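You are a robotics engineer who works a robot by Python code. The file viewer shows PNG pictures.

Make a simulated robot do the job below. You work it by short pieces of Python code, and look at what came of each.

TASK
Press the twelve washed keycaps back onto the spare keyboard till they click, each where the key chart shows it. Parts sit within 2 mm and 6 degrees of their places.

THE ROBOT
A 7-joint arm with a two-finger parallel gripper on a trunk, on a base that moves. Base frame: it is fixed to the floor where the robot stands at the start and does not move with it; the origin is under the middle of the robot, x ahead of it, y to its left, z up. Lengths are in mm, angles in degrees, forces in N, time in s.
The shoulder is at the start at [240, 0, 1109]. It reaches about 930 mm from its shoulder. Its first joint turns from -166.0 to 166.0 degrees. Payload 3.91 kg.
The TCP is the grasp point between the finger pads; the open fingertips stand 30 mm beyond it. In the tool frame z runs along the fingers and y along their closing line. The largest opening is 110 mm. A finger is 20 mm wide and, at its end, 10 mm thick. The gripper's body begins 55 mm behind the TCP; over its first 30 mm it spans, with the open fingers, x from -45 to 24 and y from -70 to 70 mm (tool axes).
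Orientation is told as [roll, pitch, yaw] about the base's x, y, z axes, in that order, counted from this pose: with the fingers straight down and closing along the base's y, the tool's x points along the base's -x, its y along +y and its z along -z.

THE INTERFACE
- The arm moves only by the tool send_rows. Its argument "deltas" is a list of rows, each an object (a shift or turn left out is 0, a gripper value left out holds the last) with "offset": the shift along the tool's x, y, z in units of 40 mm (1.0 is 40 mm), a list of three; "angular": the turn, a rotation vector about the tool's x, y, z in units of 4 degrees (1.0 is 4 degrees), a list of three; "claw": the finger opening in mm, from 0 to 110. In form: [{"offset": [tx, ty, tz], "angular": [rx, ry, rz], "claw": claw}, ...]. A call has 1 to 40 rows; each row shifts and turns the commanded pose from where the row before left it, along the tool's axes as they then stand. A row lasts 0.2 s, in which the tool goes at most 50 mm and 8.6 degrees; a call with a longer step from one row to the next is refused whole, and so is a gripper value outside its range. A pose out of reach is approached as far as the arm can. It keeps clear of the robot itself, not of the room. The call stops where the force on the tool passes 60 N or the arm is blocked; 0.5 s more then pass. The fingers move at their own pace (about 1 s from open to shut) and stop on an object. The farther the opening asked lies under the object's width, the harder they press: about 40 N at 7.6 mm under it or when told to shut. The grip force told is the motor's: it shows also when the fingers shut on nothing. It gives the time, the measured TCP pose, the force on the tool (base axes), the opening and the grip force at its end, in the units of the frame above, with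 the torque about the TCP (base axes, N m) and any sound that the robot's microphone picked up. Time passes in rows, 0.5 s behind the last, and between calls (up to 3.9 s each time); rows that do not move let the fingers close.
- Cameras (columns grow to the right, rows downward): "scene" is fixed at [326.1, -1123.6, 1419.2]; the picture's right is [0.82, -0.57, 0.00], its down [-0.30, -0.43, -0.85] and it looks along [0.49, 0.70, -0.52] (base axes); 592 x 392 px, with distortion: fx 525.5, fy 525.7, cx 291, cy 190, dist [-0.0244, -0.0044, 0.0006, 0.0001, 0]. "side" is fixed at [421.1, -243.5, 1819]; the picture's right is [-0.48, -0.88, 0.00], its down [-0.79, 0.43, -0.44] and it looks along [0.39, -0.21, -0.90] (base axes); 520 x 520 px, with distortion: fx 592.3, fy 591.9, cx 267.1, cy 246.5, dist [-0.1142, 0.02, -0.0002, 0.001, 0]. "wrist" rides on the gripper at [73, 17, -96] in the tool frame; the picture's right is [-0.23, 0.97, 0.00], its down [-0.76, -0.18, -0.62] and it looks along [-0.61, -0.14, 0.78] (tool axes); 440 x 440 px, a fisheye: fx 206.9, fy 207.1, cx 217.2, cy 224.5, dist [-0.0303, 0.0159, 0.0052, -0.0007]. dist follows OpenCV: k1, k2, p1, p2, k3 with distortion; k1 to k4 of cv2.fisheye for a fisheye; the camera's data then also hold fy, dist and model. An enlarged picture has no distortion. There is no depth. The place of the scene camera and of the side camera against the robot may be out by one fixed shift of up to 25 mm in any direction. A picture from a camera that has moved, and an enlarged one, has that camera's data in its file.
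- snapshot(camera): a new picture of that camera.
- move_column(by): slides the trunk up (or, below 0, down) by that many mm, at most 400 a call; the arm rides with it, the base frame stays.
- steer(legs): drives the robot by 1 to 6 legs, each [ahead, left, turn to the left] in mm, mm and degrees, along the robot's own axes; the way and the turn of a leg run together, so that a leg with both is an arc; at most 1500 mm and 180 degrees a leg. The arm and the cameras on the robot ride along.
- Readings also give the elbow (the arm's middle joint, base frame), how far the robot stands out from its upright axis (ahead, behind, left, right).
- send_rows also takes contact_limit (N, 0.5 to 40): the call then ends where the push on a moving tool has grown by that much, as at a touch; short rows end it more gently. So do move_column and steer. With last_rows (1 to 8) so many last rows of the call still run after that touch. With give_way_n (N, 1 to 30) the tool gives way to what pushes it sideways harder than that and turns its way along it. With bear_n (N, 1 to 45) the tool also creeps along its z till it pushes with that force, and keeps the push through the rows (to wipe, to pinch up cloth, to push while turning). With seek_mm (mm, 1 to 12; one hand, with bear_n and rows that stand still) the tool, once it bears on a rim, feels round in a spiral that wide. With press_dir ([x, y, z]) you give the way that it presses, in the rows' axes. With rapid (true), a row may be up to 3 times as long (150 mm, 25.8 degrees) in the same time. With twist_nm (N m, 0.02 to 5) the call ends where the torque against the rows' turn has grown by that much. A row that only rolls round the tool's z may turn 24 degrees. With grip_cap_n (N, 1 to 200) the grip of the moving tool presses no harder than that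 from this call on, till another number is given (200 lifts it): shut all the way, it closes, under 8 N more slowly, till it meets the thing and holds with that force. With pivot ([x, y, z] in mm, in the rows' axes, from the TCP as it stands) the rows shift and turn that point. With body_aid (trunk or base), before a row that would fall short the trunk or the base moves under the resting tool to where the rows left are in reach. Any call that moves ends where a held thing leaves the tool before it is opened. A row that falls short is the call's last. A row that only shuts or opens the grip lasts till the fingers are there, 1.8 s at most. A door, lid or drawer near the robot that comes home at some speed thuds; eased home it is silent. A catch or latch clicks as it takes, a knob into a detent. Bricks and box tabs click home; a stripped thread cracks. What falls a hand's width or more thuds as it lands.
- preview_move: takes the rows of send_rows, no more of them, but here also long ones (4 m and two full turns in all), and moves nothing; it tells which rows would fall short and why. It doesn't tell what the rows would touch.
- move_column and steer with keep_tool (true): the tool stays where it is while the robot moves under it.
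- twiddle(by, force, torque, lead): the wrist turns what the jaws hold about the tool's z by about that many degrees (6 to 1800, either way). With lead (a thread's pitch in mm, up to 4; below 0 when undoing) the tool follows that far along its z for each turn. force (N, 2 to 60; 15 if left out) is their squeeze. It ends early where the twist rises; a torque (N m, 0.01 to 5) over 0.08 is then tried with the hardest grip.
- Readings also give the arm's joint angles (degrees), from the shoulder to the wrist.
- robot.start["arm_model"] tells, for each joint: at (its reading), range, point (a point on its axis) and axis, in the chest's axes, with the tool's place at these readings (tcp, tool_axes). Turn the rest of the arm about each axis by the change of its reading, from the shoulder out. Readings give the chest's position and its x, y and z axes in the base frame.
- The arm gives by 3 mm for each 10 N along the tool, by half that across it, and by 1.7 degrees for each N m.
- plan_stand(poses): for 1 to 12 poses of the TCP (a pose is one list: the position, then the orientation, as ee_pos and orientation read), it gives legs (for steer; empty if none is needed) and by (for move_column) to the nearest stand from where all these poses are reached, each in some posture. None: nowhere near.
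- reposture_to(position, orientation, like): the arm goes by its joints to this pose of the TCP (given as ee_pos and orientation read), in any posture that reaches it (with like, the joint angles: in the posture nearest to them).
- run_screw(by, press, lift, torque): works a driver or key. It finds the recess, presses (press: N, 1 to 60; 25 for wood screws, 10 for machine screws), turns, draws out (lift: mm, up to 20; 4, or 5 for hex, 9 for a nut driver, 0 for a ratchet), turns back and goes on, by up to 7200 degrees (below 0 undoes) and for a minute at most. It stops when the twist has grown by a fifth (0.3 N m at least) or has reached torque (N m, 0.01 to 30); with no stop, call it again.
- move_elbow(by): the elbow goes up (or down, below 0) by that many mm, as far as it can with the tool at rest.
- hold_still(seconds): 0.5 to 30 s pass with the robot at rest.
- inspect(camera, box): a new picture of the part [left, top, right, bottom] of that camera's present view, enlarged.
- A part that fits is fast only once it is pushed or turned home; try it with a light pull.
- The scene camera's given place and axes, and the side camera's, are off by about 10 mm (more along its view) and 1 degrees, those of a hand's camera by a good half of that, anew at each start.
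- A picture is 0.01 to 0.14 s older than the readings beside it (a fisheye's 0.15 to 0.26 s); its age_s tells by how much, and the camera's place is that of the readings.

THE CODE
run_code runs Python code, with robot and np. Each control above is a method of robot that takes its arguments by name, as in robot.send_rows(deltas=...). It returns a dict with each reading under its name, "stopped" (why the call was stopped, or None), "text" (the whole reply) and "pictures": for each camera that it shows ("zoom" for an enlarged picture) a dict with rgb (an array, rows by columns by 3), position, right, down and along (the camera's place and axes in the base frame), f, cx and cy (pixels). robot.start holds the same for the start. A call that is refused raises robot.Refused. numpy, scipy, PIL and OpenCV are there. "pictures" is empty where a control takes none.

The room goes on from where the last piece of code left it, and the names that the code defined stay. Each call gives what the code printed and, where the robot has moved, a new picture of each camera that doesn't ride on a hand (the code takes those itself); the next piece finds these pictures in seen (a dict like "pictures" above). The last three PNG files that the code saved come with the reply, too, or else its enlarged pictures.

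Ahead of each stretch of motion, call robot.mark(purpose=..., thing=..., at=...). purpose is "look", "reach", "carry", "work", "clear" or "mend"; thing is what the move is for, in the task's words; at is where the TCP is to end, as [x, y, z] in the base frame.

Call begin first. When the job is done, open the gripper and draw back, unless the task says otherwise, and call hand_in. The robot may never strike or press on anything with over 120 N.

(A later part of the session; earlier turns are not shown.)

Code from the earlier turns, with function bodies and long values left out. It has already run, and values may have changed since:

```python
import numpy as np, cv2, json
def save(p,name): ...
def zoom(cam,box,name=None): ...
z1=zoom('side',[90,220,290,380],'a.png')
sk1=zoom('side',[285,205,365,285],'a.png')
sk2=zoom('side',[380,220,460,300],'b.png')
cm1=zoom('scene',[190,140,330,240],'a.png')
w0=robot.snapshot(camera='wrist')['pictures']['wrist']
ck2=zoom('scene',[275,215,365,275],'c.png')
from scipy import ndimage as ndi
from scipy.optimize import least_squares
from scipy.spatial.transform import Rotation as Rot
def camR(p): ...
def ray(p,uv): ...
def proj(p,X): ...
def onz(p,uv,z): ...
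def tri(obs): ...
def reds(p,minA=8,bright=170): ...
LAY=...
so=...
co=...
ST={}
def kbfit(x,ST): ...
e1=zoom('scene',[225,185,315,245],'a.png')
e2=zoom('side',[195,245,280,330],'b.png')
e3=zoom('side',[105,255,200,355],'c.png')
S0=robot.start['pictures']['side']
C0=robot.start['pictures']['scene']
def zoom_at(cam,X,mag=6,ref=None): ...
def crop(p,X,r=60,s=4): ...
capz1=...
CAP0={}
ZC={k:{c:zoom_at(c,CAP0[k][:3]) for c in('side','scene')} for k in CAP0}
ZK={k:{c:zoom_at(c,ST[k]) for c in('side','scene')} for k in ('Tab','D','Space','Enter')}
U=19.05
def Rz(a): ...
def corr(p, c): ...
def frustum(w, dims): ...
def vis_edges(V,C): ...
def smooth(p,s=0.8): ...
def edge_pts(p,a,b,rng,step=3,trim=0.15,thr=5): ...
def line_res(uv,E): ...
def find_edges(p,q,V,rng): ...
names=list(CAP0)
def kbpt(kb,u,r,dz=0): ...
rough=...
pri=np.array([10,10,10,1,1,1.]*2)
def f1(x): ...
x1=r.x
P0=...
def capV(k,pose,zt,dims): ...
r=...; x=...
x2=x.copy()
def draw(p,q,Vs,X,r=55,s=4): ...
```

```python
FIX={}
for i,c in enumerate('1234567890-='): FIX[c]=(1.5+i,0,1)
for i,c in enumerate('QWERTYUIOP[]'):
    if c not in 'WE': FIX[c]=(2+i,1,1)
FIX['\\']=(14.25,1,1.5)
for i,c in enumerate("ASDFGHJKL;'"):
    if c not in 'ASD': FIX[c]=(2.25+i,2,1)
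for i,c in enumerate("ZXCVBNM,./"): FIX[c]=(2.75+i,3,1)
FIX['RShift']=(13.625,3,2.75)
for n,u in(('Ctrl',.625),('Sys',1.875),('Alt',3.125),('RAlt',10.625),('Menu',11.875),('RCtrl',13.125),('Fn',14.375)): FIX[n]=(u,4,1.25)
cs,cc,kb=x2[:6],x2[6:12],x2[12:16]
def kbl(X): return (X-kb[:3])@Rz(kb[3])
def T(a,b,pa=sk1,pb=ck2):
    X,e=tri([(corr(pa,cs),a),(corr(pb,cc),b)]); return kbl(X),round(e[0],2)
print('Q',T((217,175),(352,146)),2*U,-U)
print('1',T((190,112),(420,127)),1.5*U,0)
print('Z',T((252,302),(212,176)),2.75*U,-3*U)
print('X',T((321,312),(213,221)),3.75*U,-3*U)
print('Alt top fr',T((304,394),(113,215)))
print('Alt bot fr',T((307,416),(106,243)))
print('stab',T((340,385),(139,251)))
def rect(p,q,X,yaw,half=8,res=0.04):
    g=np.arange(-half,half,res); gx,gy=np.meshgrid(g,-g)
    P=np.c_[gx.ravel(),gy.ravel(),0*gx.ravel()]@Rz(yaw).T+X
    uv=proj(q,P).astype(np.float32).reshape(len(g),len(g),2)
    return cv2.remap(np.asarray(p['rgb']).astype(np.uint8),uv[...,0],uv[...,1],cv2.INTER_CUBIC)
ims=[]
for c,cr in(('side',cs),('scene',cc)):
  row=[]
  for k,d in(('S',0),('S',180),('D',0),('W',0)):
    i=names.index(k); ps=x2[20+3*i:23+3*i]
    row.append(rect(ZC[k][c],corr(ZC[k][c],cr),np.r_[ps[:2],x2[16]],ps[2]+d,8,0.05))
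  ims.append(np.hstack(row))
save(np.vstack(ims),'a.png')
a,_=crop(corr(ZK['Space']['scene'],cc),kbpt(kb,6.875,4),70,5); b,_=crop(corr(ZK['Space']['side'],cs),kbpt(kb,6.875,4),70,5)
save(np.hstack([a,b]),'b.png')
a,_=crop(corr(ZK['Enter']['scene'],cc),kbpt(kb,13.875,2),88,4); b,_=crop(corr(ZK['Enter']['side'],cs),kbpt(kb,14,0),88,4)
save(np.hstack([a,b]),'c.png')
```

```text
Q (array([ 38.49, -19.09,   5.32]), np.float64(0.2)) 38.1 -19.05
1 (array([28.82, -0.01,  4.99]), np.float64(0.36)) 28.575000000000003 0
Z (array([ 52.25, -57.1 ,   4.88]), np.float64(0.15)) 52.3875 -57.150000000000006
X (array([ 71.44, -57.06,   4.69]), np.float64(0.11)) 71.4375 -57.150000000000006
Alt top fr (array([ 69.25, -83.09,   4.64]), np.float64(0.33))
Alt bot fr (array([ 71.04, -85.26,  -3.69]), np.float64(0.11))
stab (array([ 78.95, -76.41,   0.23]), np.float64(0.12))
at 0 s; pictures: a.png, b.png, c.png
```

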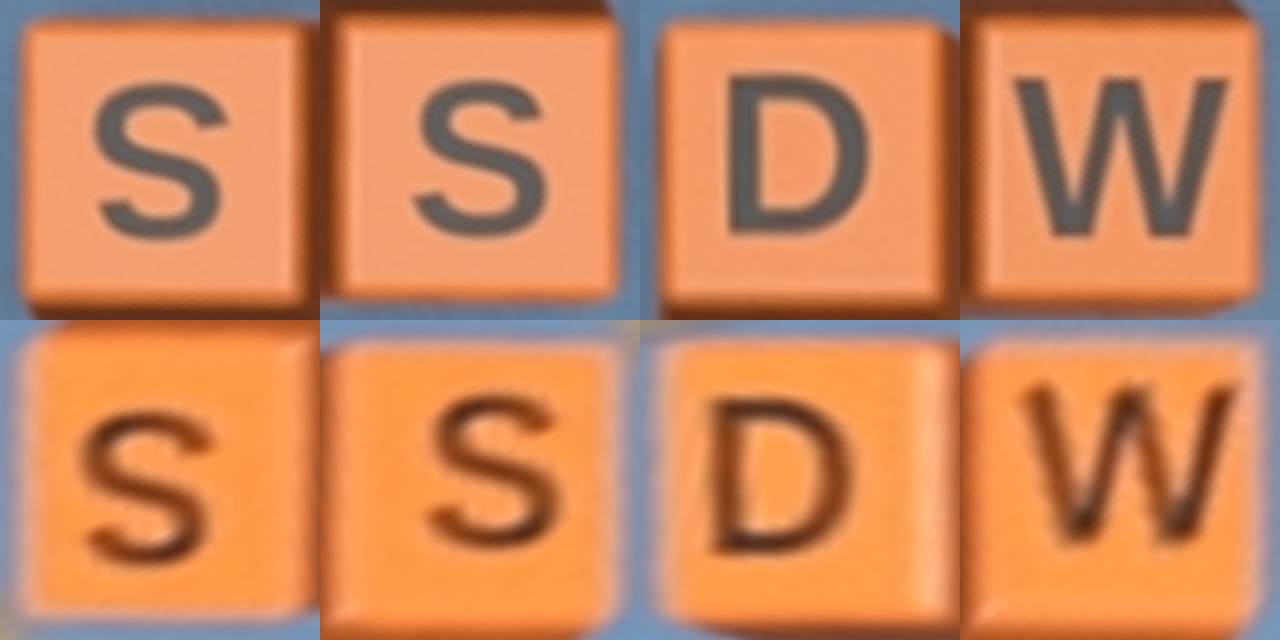

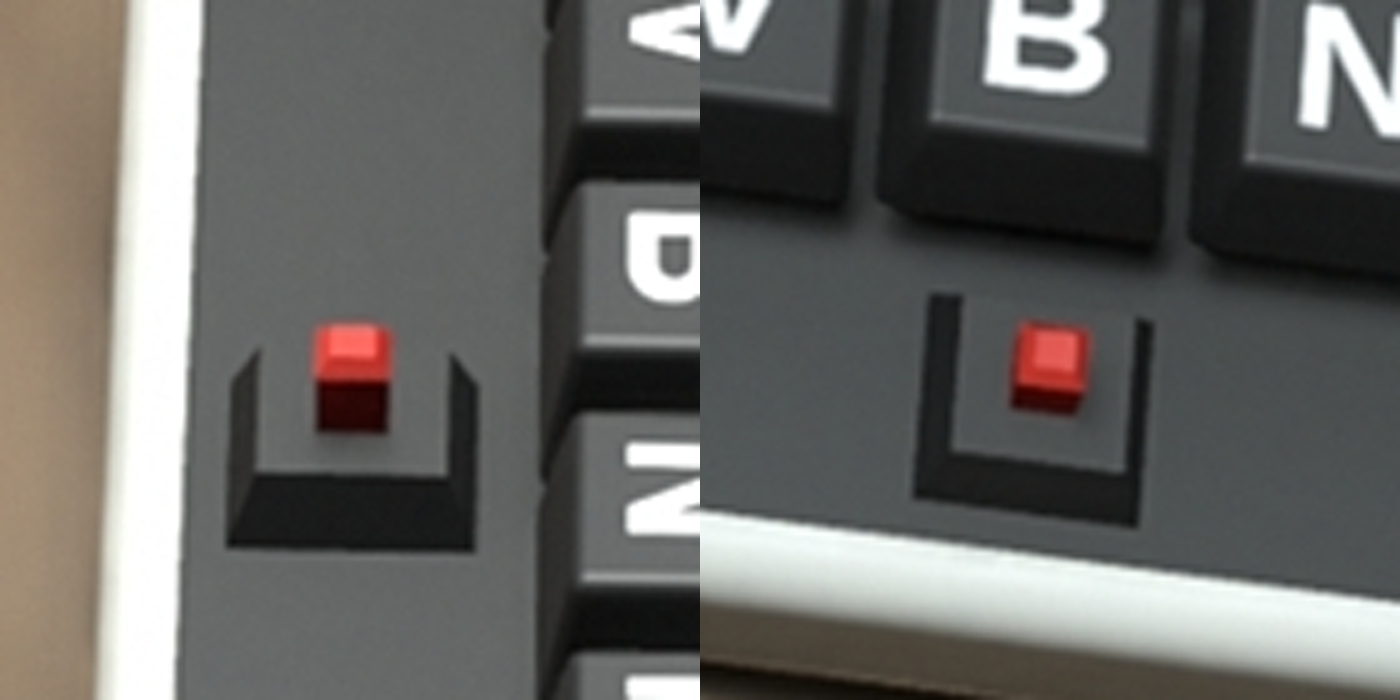

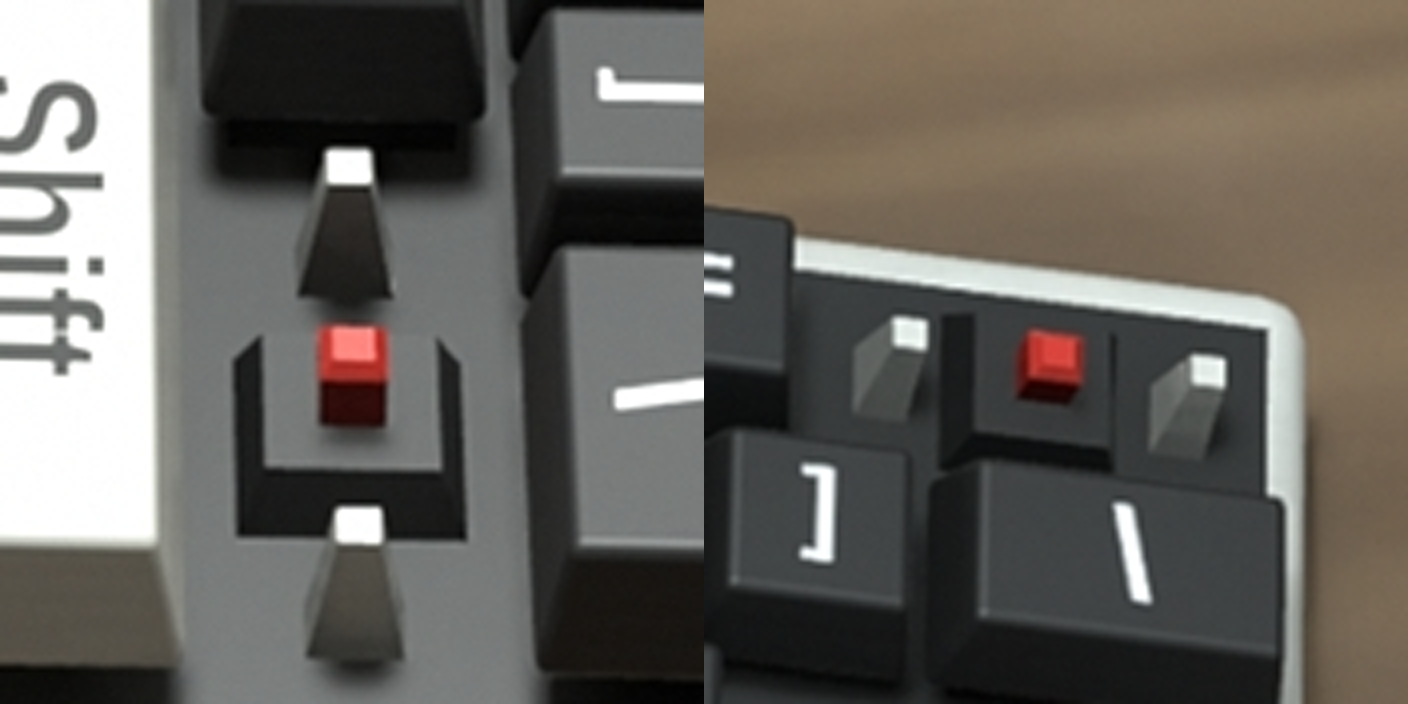

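```python
x2[20+3*names.index('S')+2]+=180
zoom('wrist',[180,0,360,140],'a.png')
zoom('wrist',[30,0,210,180],'b.png')
a=zoom('wrist',[70,180,180,290]);b=zoom('wrist',[280,150,390,260]); save(np.hstack([a['rgb'],b['rgb']]),'c.png')
print({k:v for k,v in a.items() if k!='rgb'})
print(onz(w0,[(250,52),(307,50),(242,12),(268,38),(148,52),(110,108),(155,140),(310,155)],0))
poses=[[*x2[20+3*i:22+3*i],870,0,0,(x2[22+3*i]+360)%360-180] for i in range(12)]
print(robot.plan_stand(poses=poses[:6]+[[*kbpt(kb,*LAY[k][:2])[:2],885,0,0,53] for k in('Esc','Back','Enter','Space')]))
```

```text
{'position': array([ 284.9, -383.3, 1237.2]), 'right': array([0.23, 0.97, 0.  ]), 'down': array([ 0.76, -0.18,  0.62]), 'along': array([ 0.61, -0.14, -0.78]), 'f': 598.3, 'cx': 548.9, 'cy': 178.5, 'age_s': 0.204}
[[  112.14  -156.95     0.  ]
 [  122.17   183.7      0.  ]
 [ -145.43  -144.       0.  ]
 [   36.8    -37.46     0.  ]
 [  -45.09  -702.7      0.  ]
 [  194.01 -1043.92     0.  ]
 [  504.45  -830.2      0.  ]
 [  812.85   127.49     0.  ]]
{'stopped': None, 'text': 'legs: [[225.0, -225.0, 0.0]]\nby: 0.0', 'legs': [[225.0, -225.0, 0.0]], 'by': 0.0, 'pictures': {}}
at 0 s; pictures: scene, side, a.png, b.png, c.png
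```

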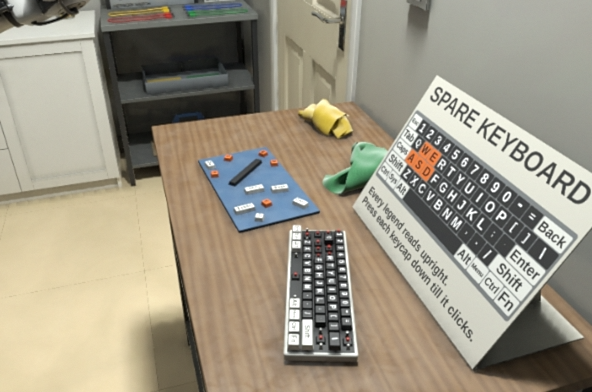

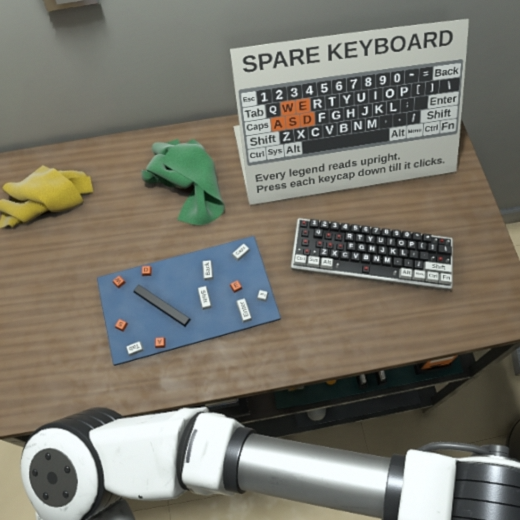

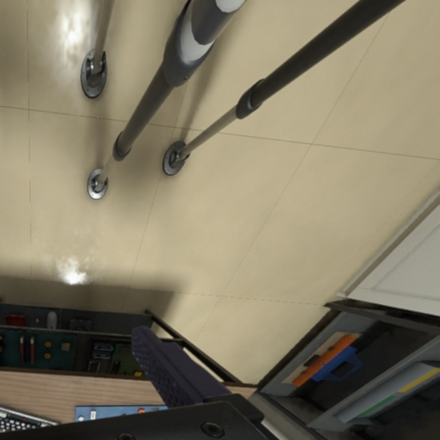

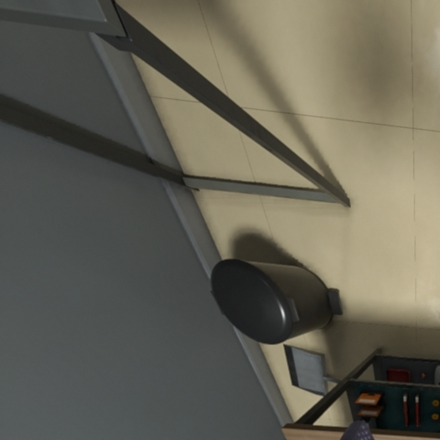

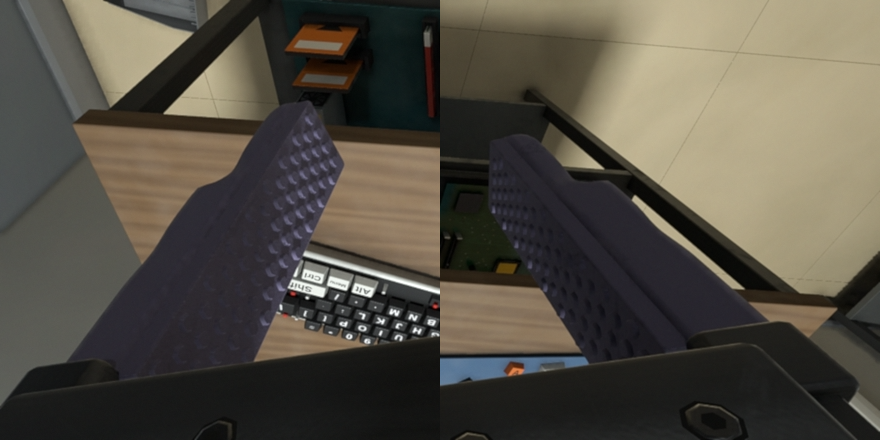

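```python
D0=np.diag([-1.,1,-1])
def Rtool(o): return Rot.from_euler('xyz',o,degrees=True).as_matrix()@D0
ST8={'last':robot.start}
LOG=[]
def rep(r,tag=''):
    ST8['last']=r; LOG.append((tag,{k:v for k,v in r.items() if k!='pictures'}))
    known=('stopped','text','time_s','ee_pos','orientation','wrist_force','torque','finger_gap','grip_force','joint angles','elbow','trunk travel left (down, up)','robot x, y, heading','stands out','chest position','chest axes','pictures')
    print(tag,'t',r['time_s'],'pos',r['ee_pos'],'ori',r['orientation'],'F',r['wrist_force'],'T',r['torque'],'gap',r['finger_gap'],'grip',r['grip_force'],'stop',r['stopped'],{k:v for k,v in r.items() if k not in known})
    return r
W00=[zoom('wrist',[130,230,204,304]),zoom('wrist',[235,225,309,299])]
robot.mark(purpose='reach',thing='Esc keycap',at=[508,-620,1142])
r=rep(robot.steer(legs=[[150,-220,0]]),'steer'); print(r['text'])
```

```text
steer t 2.6 pos [506.1, -620.3, 1142.8] ori [0.0, 0.0, -0.2] F [0.2, 0.4, -0.8] T [-0.01, -0.05, 0.0] gap 109.9 grip 0.1 stop None {}
time_s: 2.6
ee_pos: [506.1, -620.3, 1142.8]
orientation: [0.0, 0.0, -0.2]
wrist_force: [0.2, 0.4, -0.8]
torque: [-0.01, -0.05, 0.0]
finger_gap: 109.9
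grip_force: 0.1
joint angles: [14.9, 108.7, 66.4, 108.2, 64.0, 105.0, 49.5]
elbow: [707.6, -338.2, 1238.5]
trunk travel left (down, up): [-624.0, 58.0]
robot x, y, heading: [146.0, -221.9, -0.4]
stands out: [630.0, 340.0, 340.0, 470.0]
chest position: [290.4, -220.4, 1109.7]
chest axes: [[1.0, -0.0031, -0.0001], [0.0031, 1.0, 0.0002], [0.0001, -0.0002, 1.0]]
at 3 s; pictures: scene, side, 053_zoom.png, 054_zoom.png
```

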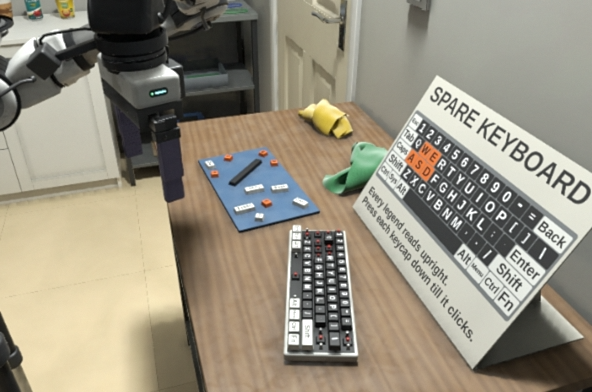

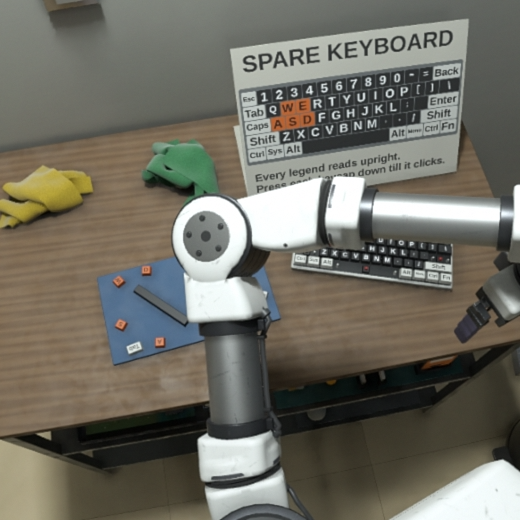

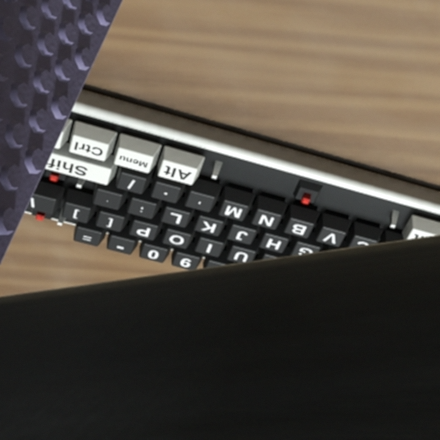

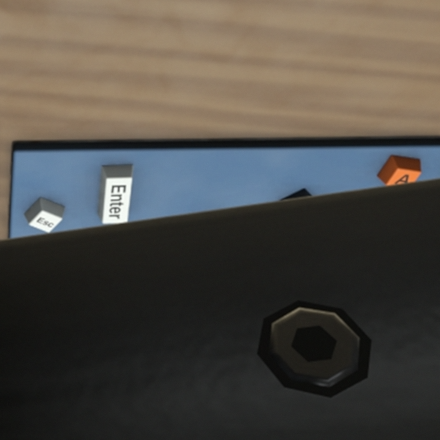

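```python
w1=robot.snapshot(camera='wrist')['pictures']['wrist']
np.set_printoptions(precision=4)
print({k:v for k,v in w1.items() if k!='rgb'})
for w,rr in((w0,robot.start),(w1,r)):
    R=Rtool(rr['orientation']); print(R.T@(w['position']-rr['ee_pos']),(camR(w)@R).ravel())
np.set_printoptions(precision=2)
f1c=zoom_at('scene',[506,-620,1130],5); f1s=zoom_at('side',[506,-600,1130],5)
save(f1c,'a.png'); save(np.hstack([cv2.resize(np.asarray(w1['rgb']),(520,520)),f1s['rgb']]),'b.png')
W01=[zoom_at('wrist',kbpt(kb,u,2),6,w1) for u in(2.5,12.5)]+[zoom_at('wrist',[800,-385,842],6,w1)]
save(np.hstack([p['rgb'] for p in W01]),'c.png')
print([(p['f'],p['along']) for p in W01])
```

```text
{'position': array([ 432.7, -603. , 1237.5]), 'right': array([ 0.2312,  0.9729, -0.0003]), 'down': array([ 0.7604, -0.1806,  0.6238]), 'along': array([ 0.6069, -0.1444, -0.7816]), 'f': 206.9, 'cx': 217.2, 'cy': 224.5, 'fy': 207.1, 'dist': array([-0.0303,  0.0159,  0.0052, -0.0007]), 'model': 'fisheye', 'age_s': 0.225}
[ 72.866  16.5   -95.073] [-0.2283  0.9736 -0.0015 -0.7598 -0.1791 -0.6249 -0.6087 -0.1415  0.7807]
[ 73.4599  17.0437 -94.7   ] [-0.2278  0.9737  0.0003 -0.761  -0.1779 -0.6238 -0.6074 -0.1423  0.7816]
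[(1128.8, array([ 0.61, -0.14, -0.78])), (1174.4, array([ 0.61, -0.14, -0.78])), (858.1, array([ 0.61, -0.14, -0.78]))]
at 3 s; pictures: a.png, b.png, c.png
```

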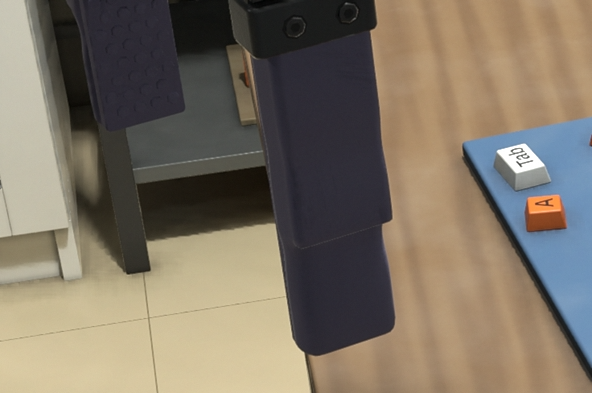

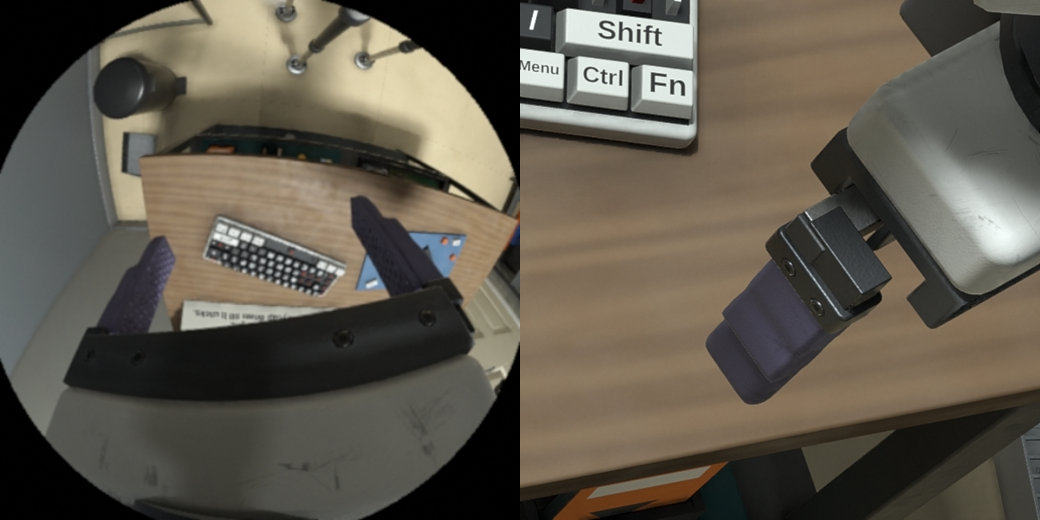

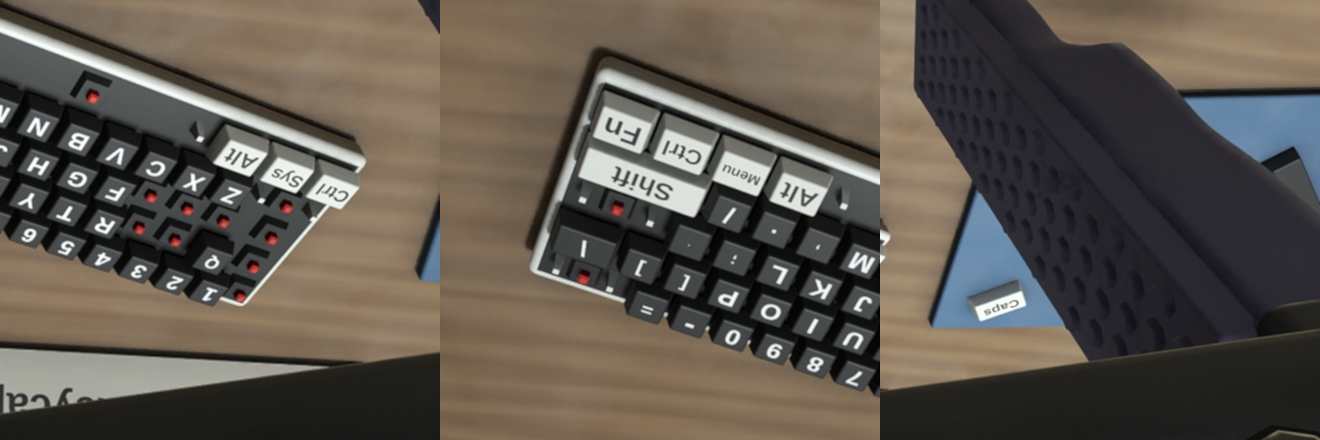

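```python
import time
def mosaic(x0=130,x1=310,y0=120,y1=280,size=74,f=1200):
    nx=int(np.ceil((x1-x0-size)/(size-12)))+1; ny=int(np.ceil((y1-y0-size)/(size-12)))+1
    tiles=[zoom('wrist',[int(a),int(b),int(a)+size,int(b)+size]) for a in np.linspace(x0,x1-size,nx) for b in np.linspace(y0,y1-size,ny)]
    lo=np.array([np.tan((x0-217.2)/206.9),np.tan((y0-224.5)/207.1)]); hi=np.array([np.tan((x1-217.2)/206.9),np.tan((y1-224.5)/207.1)])
    W,H=np.round((hi-lo)*f).astype(int); cx,cy=-lo*f
    acc=np.zeros((H,W,3));ws=np.zeros((H,W))
    for t in tiles:
        s=f/t['f']; M=np.array([[s,0,cx-s*t['cx']],[0,s,cy-s*t['cy']]])
        n=t['rgb'].shape[0]; a=np.minimum(np.arange(n),n-1-np.arange(n)); w=np.clip(np.minimum.outer(a,a)-2,0,30).astype(np.float32)
        ww=cv2.warpAffine(w,M,(W,H)); acc+=cv2.warpAffine(np.asarray(t['rgb']).astype(np.float32),M,(W,H),flags=cv2.INTER_CUBIC)*ww[...,None]; ws+=ww
    p={k:v for k,v in tiles[0].items()}; p.update(rgb=np.clip(acc/np.maximum(ws,1e-6)[...,None],0,255).astype(np.uint8),f=f,cx=cx,cy=cy)
    p['read']={k:v for k,v in ST8['last'].items() if k!='pictures'}
    return p
def rect2(q,X,yaw,hx,hy,res,R=None):
    gx,gy=np.meshgrid(np.arange(-round(hx/res),round(hx/res)+1)*res,-np.arange(-round(hy/res),round(hy/res)+1)*res)
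    P=np.c_[gx.ravel(),gy.ravel(),0*gx.ravel()]@(Rz(yaw) if R is None else R).T+X
    uv=proj(q,P).astype(np.float32).reshape(*gx.shape,2)
    H,W=q['rgb'].shape[:2]
    if (X-q['position'])@q['along']<20 or uv.min()<0 or uv[...,0].max()>W-1 or uv[...,1].max()>H-1: return None
    return cv2.remap(np.asarray(q['rgb']).astype(np.uint8),uv[...,0],uv[...,1],cv2.INTER_CUBIC)
def gray(a): return a.astype(np.float32).mean(2)
def legend_centre(g,res):
    bg=np.median(np.r_[g[0],g[-1],g[:,0],g[:,-1]]); d=np.abs(ndi.gaussian_filter(g,1)-bg); m=d>0.45*d.max()
    ys,xs=np.nonzero(m); return np.array([((xs.min()+xs.max())/2-(g.shape[1]-1)/2)*res,-((ys.min()+ys.max())/2-(g.shape[0]-1)/2)*res])
HT=4.9; RES=0.1
TPL={}
srcs=[corr(p,cs) for p in [sk1,sk2]+[ZK[k]['side'] for k in ZK]]
off={}
for k,(u,rw,w) in FIX.items():
    for q in srcs:
        a=rect2(q,kbpt(kb,u,rw,HT),kb[3],5.6+(w-1)*U/2,5.4,RES)
        if a is not None: TPL[k]=gray(a); off[k]=legend_centre(TPL[k],RES); break
print(len(TPL),len(FIX)); print({k:tuple(np.round(v,2).tolist()) for k,v in off.items()})
t=time.time(); M1=mosaic(165,305,170,260); print(time.time()-t,M1['rgb'].shape); save(M1,'a.png')
```

```text
49 49
{'1': (0.4, 0.25), '2': (0.05, 0.2), '3': (0.05, 0.15), '4': (0.1, 0.25), '5': (0.05, 0.2), '6': (0.05, 0.2), '7': (0.0, 0.25), '8': (0.05, 0.05), '9': (0.1, 0.05), '0': (0.05, 0.05), '-': (0.0, 1.35), '=': (0.1, 0.55), 'Q': (0.1, 0.15), 'R': (0.15, 0.15), 'T': (0.05, 0.15), 'Y': (-0.05, 0.1), 'U': (-0.1, 0.05), 'I': (-0.05, -0.05), 'O': (-0.05, -0.1), 'P': (0.15, -0.05), '[': (0.2, -0.05), ']': (-0.2, -0.05), '\\': (0.05, -0.1), 'F': (0.1, 0.05), 'G': (-0.25, -0.05), 'H': (-0.1, 0.05), 'J': (-0.25, -0.1), 'K': (0.1, -0.15), 'L': (0.15, -0.15), ';': (-0.05, -0.2), "'": (-0.05, 0.4), 'Z': (0.05, 0.05), 'X':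 (0.0, -0.0), 'C': (-0.05, -0.05), 'V': (-0.1, -0.0), 'B': (0.0, -0.05), 'N': (-0.2, -0.05), 'M': (-0.15, -0.15), ',': (-0.05, -0.3), '.': (-0.05, -0.3), '/': (-0.15, -0.25), 'RShift': (0.0, -0.25), 'Ctrl': (0.1, -0.0), 'Sys': (0.1, -0.05), 'Alt': (0.15, -0.05), 'RAlt': (-0.05, -0.3), 'Menu': (-0.1, -0.4), 'RCtrl': (-0.25, -0.4), 'Fn': (-0.15, -0.4)}
2.3018321990966797 (531, 852, 3)
at 3 s; pictures: a.png
```

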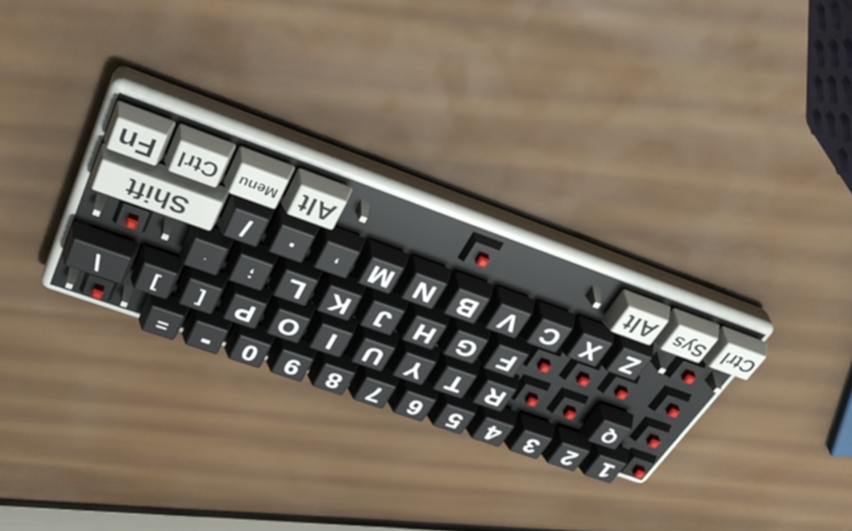

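```python
ks=[k for k in off if k not in "1-='"]
A_=np.array([[1,FIX[k][0],FIX[k][1]] for k in ks]); tr=np.linalg.lstsq(A_,np.array([off[k] for k in ks]),rcond=None)[0]; print(tr.T*10)
KP={k:np.array([FIX[k][0]*U,-FIX[k][1]*U,HT])-np.r_[np.array([1,FIX[k][0],FIX[k][1]])@tr,0] for k in TPL}
def match(q,tpl,X,yaw,margin,R=None):
    hy,hx=(np.array(tpl.shape)-1)/2*RES
    a=rect2(q,X,yaw,hx+margin,hy+margin,RES,R)
    if a is None: return None
    g=gray(a); pix=np.linalg.norm(X-q['position'])/q['f']
    if pix<0.25: g=ndi.gaussian_filter(g,1.5)
    s=cv2.matchTemplate(g,tpl,cv2.TM_CCOEFF_NORMED); j,i=np.unravel_index(s.argmax(),s.shape)
    if not(0<i<s.shape[1]-1 and 0<j<s.shape[0]-1): return None
    dx=0.5*(s[j,i-1]-s[j,i+1])/(s[j,i-1]-2*s[j,i]+s[j,i+1]); dy=0.5*(s[j-1,i]-s[j+1,i])/(s[j-1,i]-2*s[j,i]+s[j+1,i])
    d=np.array([(i+dx-(s.shape[1]-1)/2)*RES,-(j+dy-(s.shape[0]-1)/2)*RES,0])
    return proj(q,X+(Rz(yaw) if R is None else R)@d)[0],s.max(),d
def pnp(p,X,uv,c0=np.zeros(6),pr=(50,50,50,5,5,5)):
    f=lambda c:np.r_[(proj(corr(p,c),X)-uv).ravel(),(c-c0)/pr]
    r=least_squares(f,c0,loss='soft_l1',f_scale=0.7); return r.x,r.fun[:-6].reshape(-1,2)
def kb_obs(p,kb,c0=np.zeros(6),margins=(4,1.2,0.8),thr=0.85):
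    c=c0.copy()
    for mg in margins:
        q=corr(p,c); O={}
        for k in TPL:
            if k in "',.;-": continue
            m=match(q,TPL[k],kb[:3]+Rz(kb[3])@KP[k],kb[3],mg)
            if m and m[1]>thr: O[k]=m[0]
        X=np.array([kb[:3]+Rz(kb[3])@KP[k] for k in O]); uv=np.array(list(O.values()))
        c,res=pnp(p,X,uv,c)
    good=np.linalg.norm(res,axis=1)<max(1.5,3*np.median(np.linalg.norm(res,axis=1)))
    return c,{k:v for (k,v),g in zip(O.items(),good) if g},np.std(res[good])
man={'Enter':(132,222),'Back':(97,292),'Space':(483,261),'Esc':(639,473),'Shift':(689,378),'D':(544,366),'E':(532,399)}
c0,res=pnp(M1,np.array([kbpt(kb,*LAY[k][:2]) for k in man]),np.array(list(man.values()),float),pr=(20,20,20,.5,.5,.5)); print(c0,res.std())
c,O1,sd=kb_obs(M1,kb,c0); print(c,len(O1),sd)
# finger tips as the cameras see them
R=Rtool(r['orientation']); tip=lambda x,y:np.array(r['ee_pos'])+R@[x,y,30]
print(proj(corr(f1c,cc),[tip(10,55),tip(-10,55),tip(10,-65),tip(-10,-65)]), 'seen (108,130) (185,110) (308,355) (395,330)')
print(proj(corr(f1s,cs),[tip(10,65),tip(-10,65)]),'seen (230,405),(186,340)')
```

```text
[[ 1.25 -0.11 -0.26]
 [ 3.54 -0.3  -0.85]]
[-2.23  0.16  1.57 -0.37  0.22 -0.27] 0.47464251057795565
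[-0.86  3.45  2.35 -0.59  0.48 -0.53] 44 0.12184514164312239
[[138.12 151.65]
 [216.15 128.98]
 [347.54 378.26]
 [433.38 348.34]] seen (108,130) (185,110) (308,355) (395,330)
[[218.97 377.99]
 [172.4  312.89]] seen (230,405),(186,340)
at 3 s; pictures: none, as the robot has not moved
```

```python
CMD={'p':np.array([506.1,-620.2,1142.4]),'yaw':-0.15,'tilt':np.zeros(2),'claw':110.}
def Rcmd(yaw,tilt): return Rot.from_rotvec(np.radians([tilt[0],tilt[1],0])).as_matrix()@Rz(yaw)@D0
def rows_from(poses,claws):
    rows=[];p=CMD['p'];R=Rcmd(CMD['yaw'],CMD['tilt'])
    for (q,y,t),c in zip(poses,claws):
        Rn=Rcmd(y,t); row={'offset':(R.T@(q-p)/40).tolist(),'angular':(np.degrees(Rot.from_matrix(R.T@Rn).as_rotvec())/4).tolist()}
        if c is not None: row['claw']=float(c)
        rows.append(row);p=q;R=Rn
    return rows
def plan(p,yaw=None,claw=None,via=(),vmax=42,wmax=8.2,tilt=None,ywin=(0,1),cwin=0.3,nmin=1):
    yaw=CMD['yaw'] if yaw is None else yaw; tilt=CMD['tilt'] if tilt is None else np.array(tilt,float)
    ctrl=np.array([CMD['p'],*via,p],float); s=np.linspace(0,1,801); n=len(ctrl)-1
    from math import comb
    P=sum(comb(n,i)*(s**i*(1-s)**(n-i))[:,None]*ctrl[i] for i in range(n+1))
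    L=np.r_[0,np.cumsum(np.linalg.norm(np.diff(P,axis=0),axis=1))]; fl=L/L[-1] if L[-1]>1e-6 else s
    g=np.clip((fl-ywin[0])/(ywin[1]-ywin[0]),0,1)
    if ywin!=(0,1): g=ndi.gaussian_filter1d(g,12,mode='nearest'); g=(g-g[0])/(g[-1]-g[0])
    Y=CMD['yaw']+(yaw-CMD['yaw'])*g
    cost=np.r_[0,np.cumsum(np.maximum(np.diff(L)/vmax,np.abs(np.diff(Y))/wmax)+1e-9)]
    N=nmin
    while True:
        k=np.arange(N); v=np.minimum(1,np.minimum(k+1,N-k)/3.)
        if v.sum()>=cost[-1]: break
        N+=1
    cs_=np.cumsum(v)/v.sum()*cost[-1]
    poses=[(np.array([np.interp(c,cost,P[:,i]) for i in range(3)]),float(np.interp(c,cost,Y)),CMD['tilt']+(tilt-CMD['tilt'])*c/cost[-1]) for c in cs_]
    claws=[claw if (claw is not None and i>=int(cwin*N)) else None for i in range(N)]
    return poses,claws
def run(poses,claws,tag='',**kw):
    r=robot.send_rows(deltas=rows_from(poses,claws),**kw)
    CMD['p'],CMD['yaw'],CMD['tilt']=poses[-1][0].copy(),poses[-1][1],poses[-1][2].copy()
    for c in claws:
        if c is not None: CMD['claw']=c
    r['cmd']=np.r_[CMD['p'],CMD['yaw']].round(2).tolist()
    rep(r,tag); return r
def still(poses,claws,n): return poses+[poses[-1]]*n,claws+[None]*n
def here(n=1,claw=None): return [(CMD['p'].copy(),CMD['yaw'],CMD['tilt'].copy())]*n,[claw]*n
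CAP={k:x2[20+3*i:23+3*i].copy() for i,k in enumerate(names)}
tg=np.r_[CAP['Esc'][:2]+[3,0],930]
pl=plan(tg,CAP['Esc'][2],32,via=[tg+[-20,-15,170]])
print(len(pl[0]),robot.preview_move(deltas=rows_from(*pl))['text'])
robot.mark(purpose='reach',thing='Esc keycap',at=tg.tolist())
r=run(*pl,'above Esc'); print(r['pictures'].keys())
M2=mosaic(110,325,100,280); save(M2,'a.png')
F2=zoom_at('scene',[762,-418,880]); save(F2,'b.png')
```

```text
12 every row is in reach
above Esc t 5.5 pos [765.5, -420.1, 929.4] ori [0.2, 0.3, 46.6] F [-0.9, 0.0, 0.5] T [-0.01, 0.01, 0.01] gap 32.0 grip 0.0 stop None {"joints allow a turn about the tool's z of": [120.0, -220.0], 'cmd': [764.68, -418.41, 930.0, 46.84]}
dict_keys([])
at 5 s; pictures: scene, side, a.png, b.png
```

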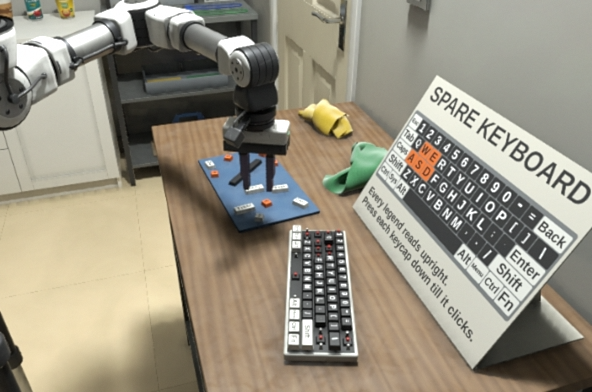

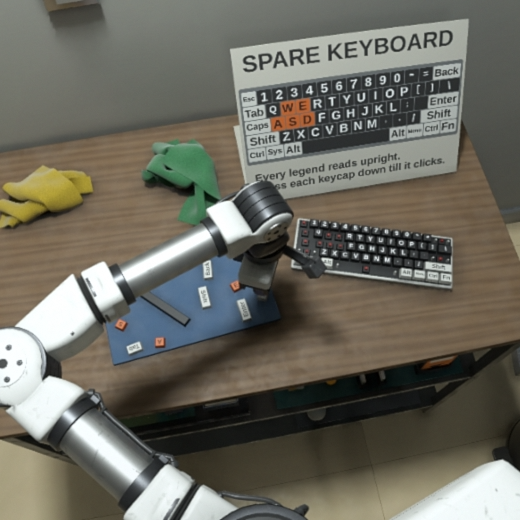

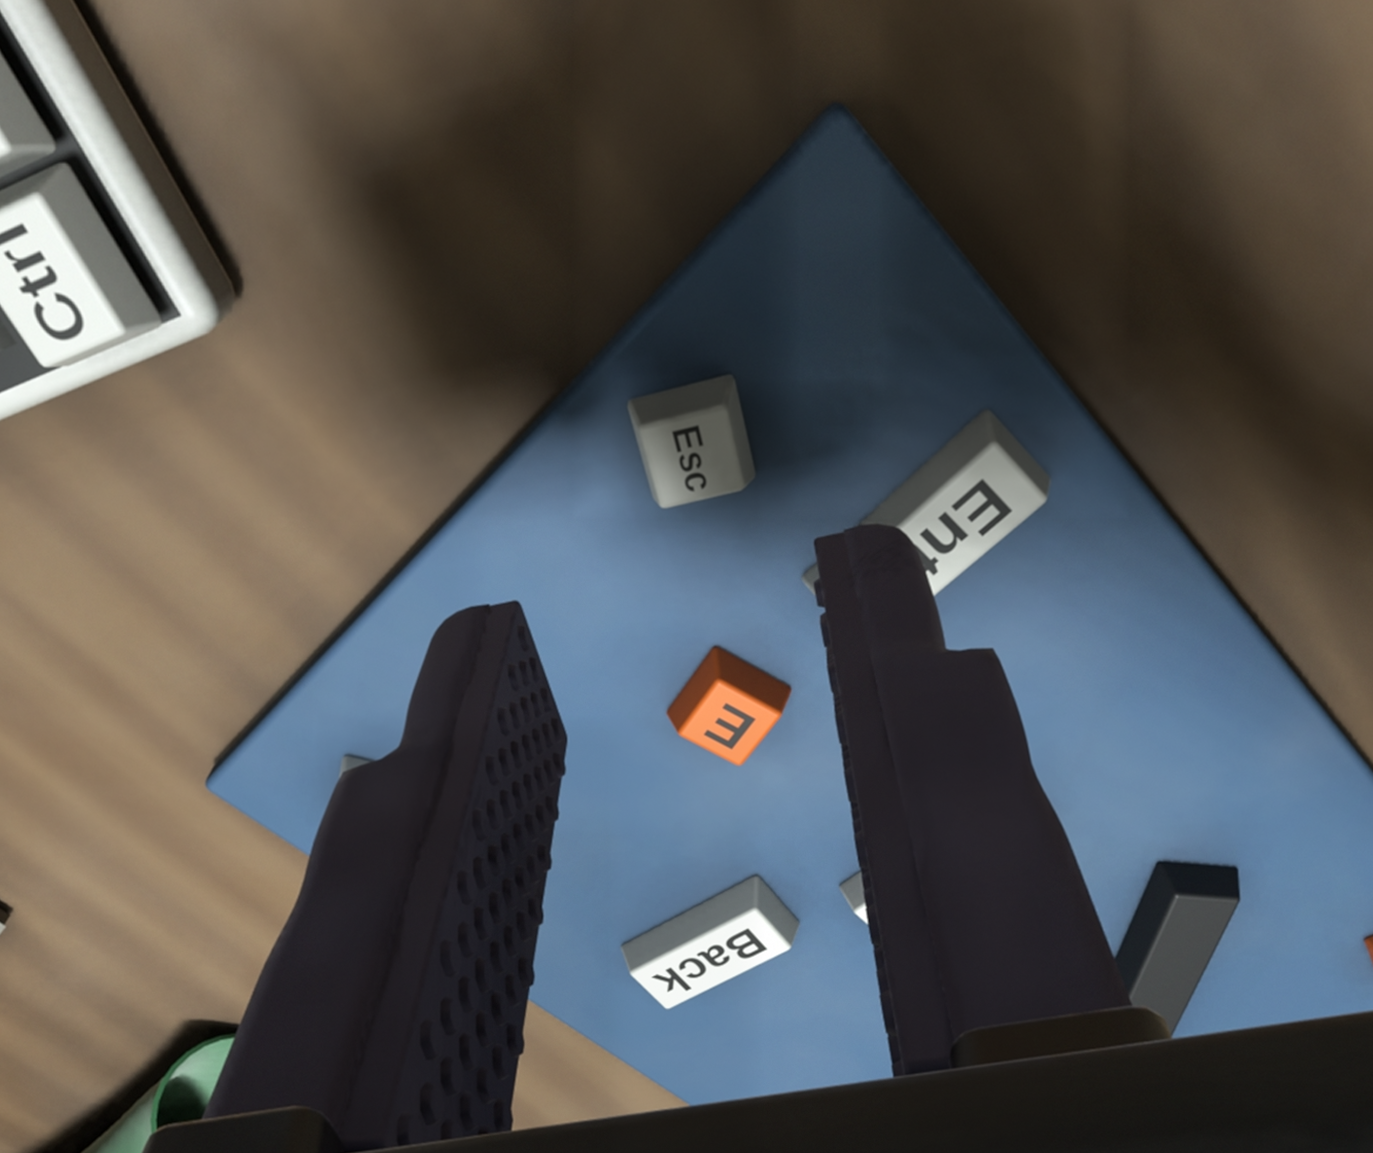

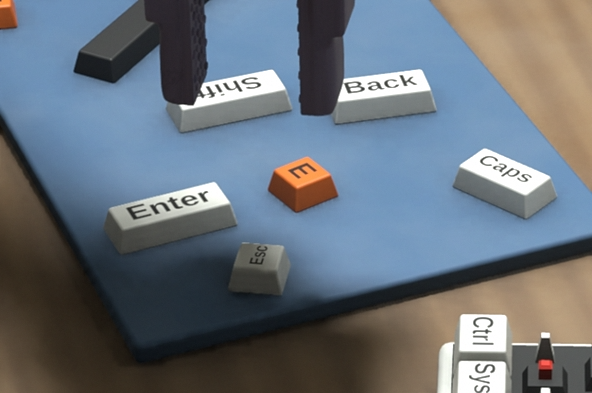

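```python
CT={}; CO={}
for k in names:
    if k=='Space': continue
    q=corr(ZC[k]['side'],cs); hx=5.8+(LAY[k][2]-1)*U/2
    X=np.r_[CAP[k][:2],x2[16]+0.4]
    g=gray(rect2(q,X,CAP[k][2],hx,5.4,RES)); CO[k]=legend_centre(g,RES); 
    X2=X+Rz(CAP[k][2])@np.r_[CO[k],0]
    CT[k]=gray(rect2(q,X2,CAP[k][2],hx,5.4,RES)); print(k,CO[k],X2-X)
# extra wrist tiles round the present pose
T2={}
for k in CT:
    try: T2[k]=zoom_at('wrist',np.r_[CAP[k][:2],842],6,robot.snapshot(camera='wrist')['pictures']['wrist'])
    except Exception as e: print(k,e)
w2=robot.snapshot(camera='wrist')['pictures']['wrist']
K2=[zoom_at('wrist',kbpt(kb,u,rw),5,w2) for u,rw in((2,3.5),(3,0.5),(6,3))]
save(np.vstack([np.hstack([p['rgb'] for p in K2]),np.hstack([T2[k]['rgb'] for k in('S','A','D')])]),'a.png')
def cropuv(p,u,v,r,s,gam=0.6):
    im=np.asarray(p['rgb'])[v-r:v+r,u-r:u+r]; im=(255*(im/255.)**gam).astype(np.uint8)
    return cv2.resize(im,None,fx=s,fy=s,interpolation=cv2.INTER_CUBIC)
save(np.hstack([cropuv(M2,510,680,110,3),cropuv(M2,850,610,110,3)]),'b.png')
save(np.hstack([cropuv(F2,185,70,55,6),cropuv(F2,320,70,55,6)]),'c.png')
```

```text
W [-0.15  0.15] [-0.19  0.1   0.  ]
D [-0.05  0.15] [ 0.16 -0.02  0.  ]
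S [-0.15  0.15] [-0.21  0.03  0.  ]
A [-0.25  0.15] [-0.24 -0.16  0.  ]
E [0.   0.05] [0.05 0.   0.  ]
Esc [-0.05 -0.1 ] [ 0.04 -0.1   0.  ]
Tab [-0.15 -0.  ] [-0.01 -0.15  0.  ]
Enter [ 0.4  -0.05] [ 0.38 -0.12  0.  ]
Caps [-0.15  0.2 ] [0.15 0.2  0.  ]
Back [0.4 0.3] [0.48 0.13 0.  ]
Shift [-0.2  0.1] [ 0.17 -0.15  0.  ]
at 5 s; pictures: a.png, b.png, c.png
```

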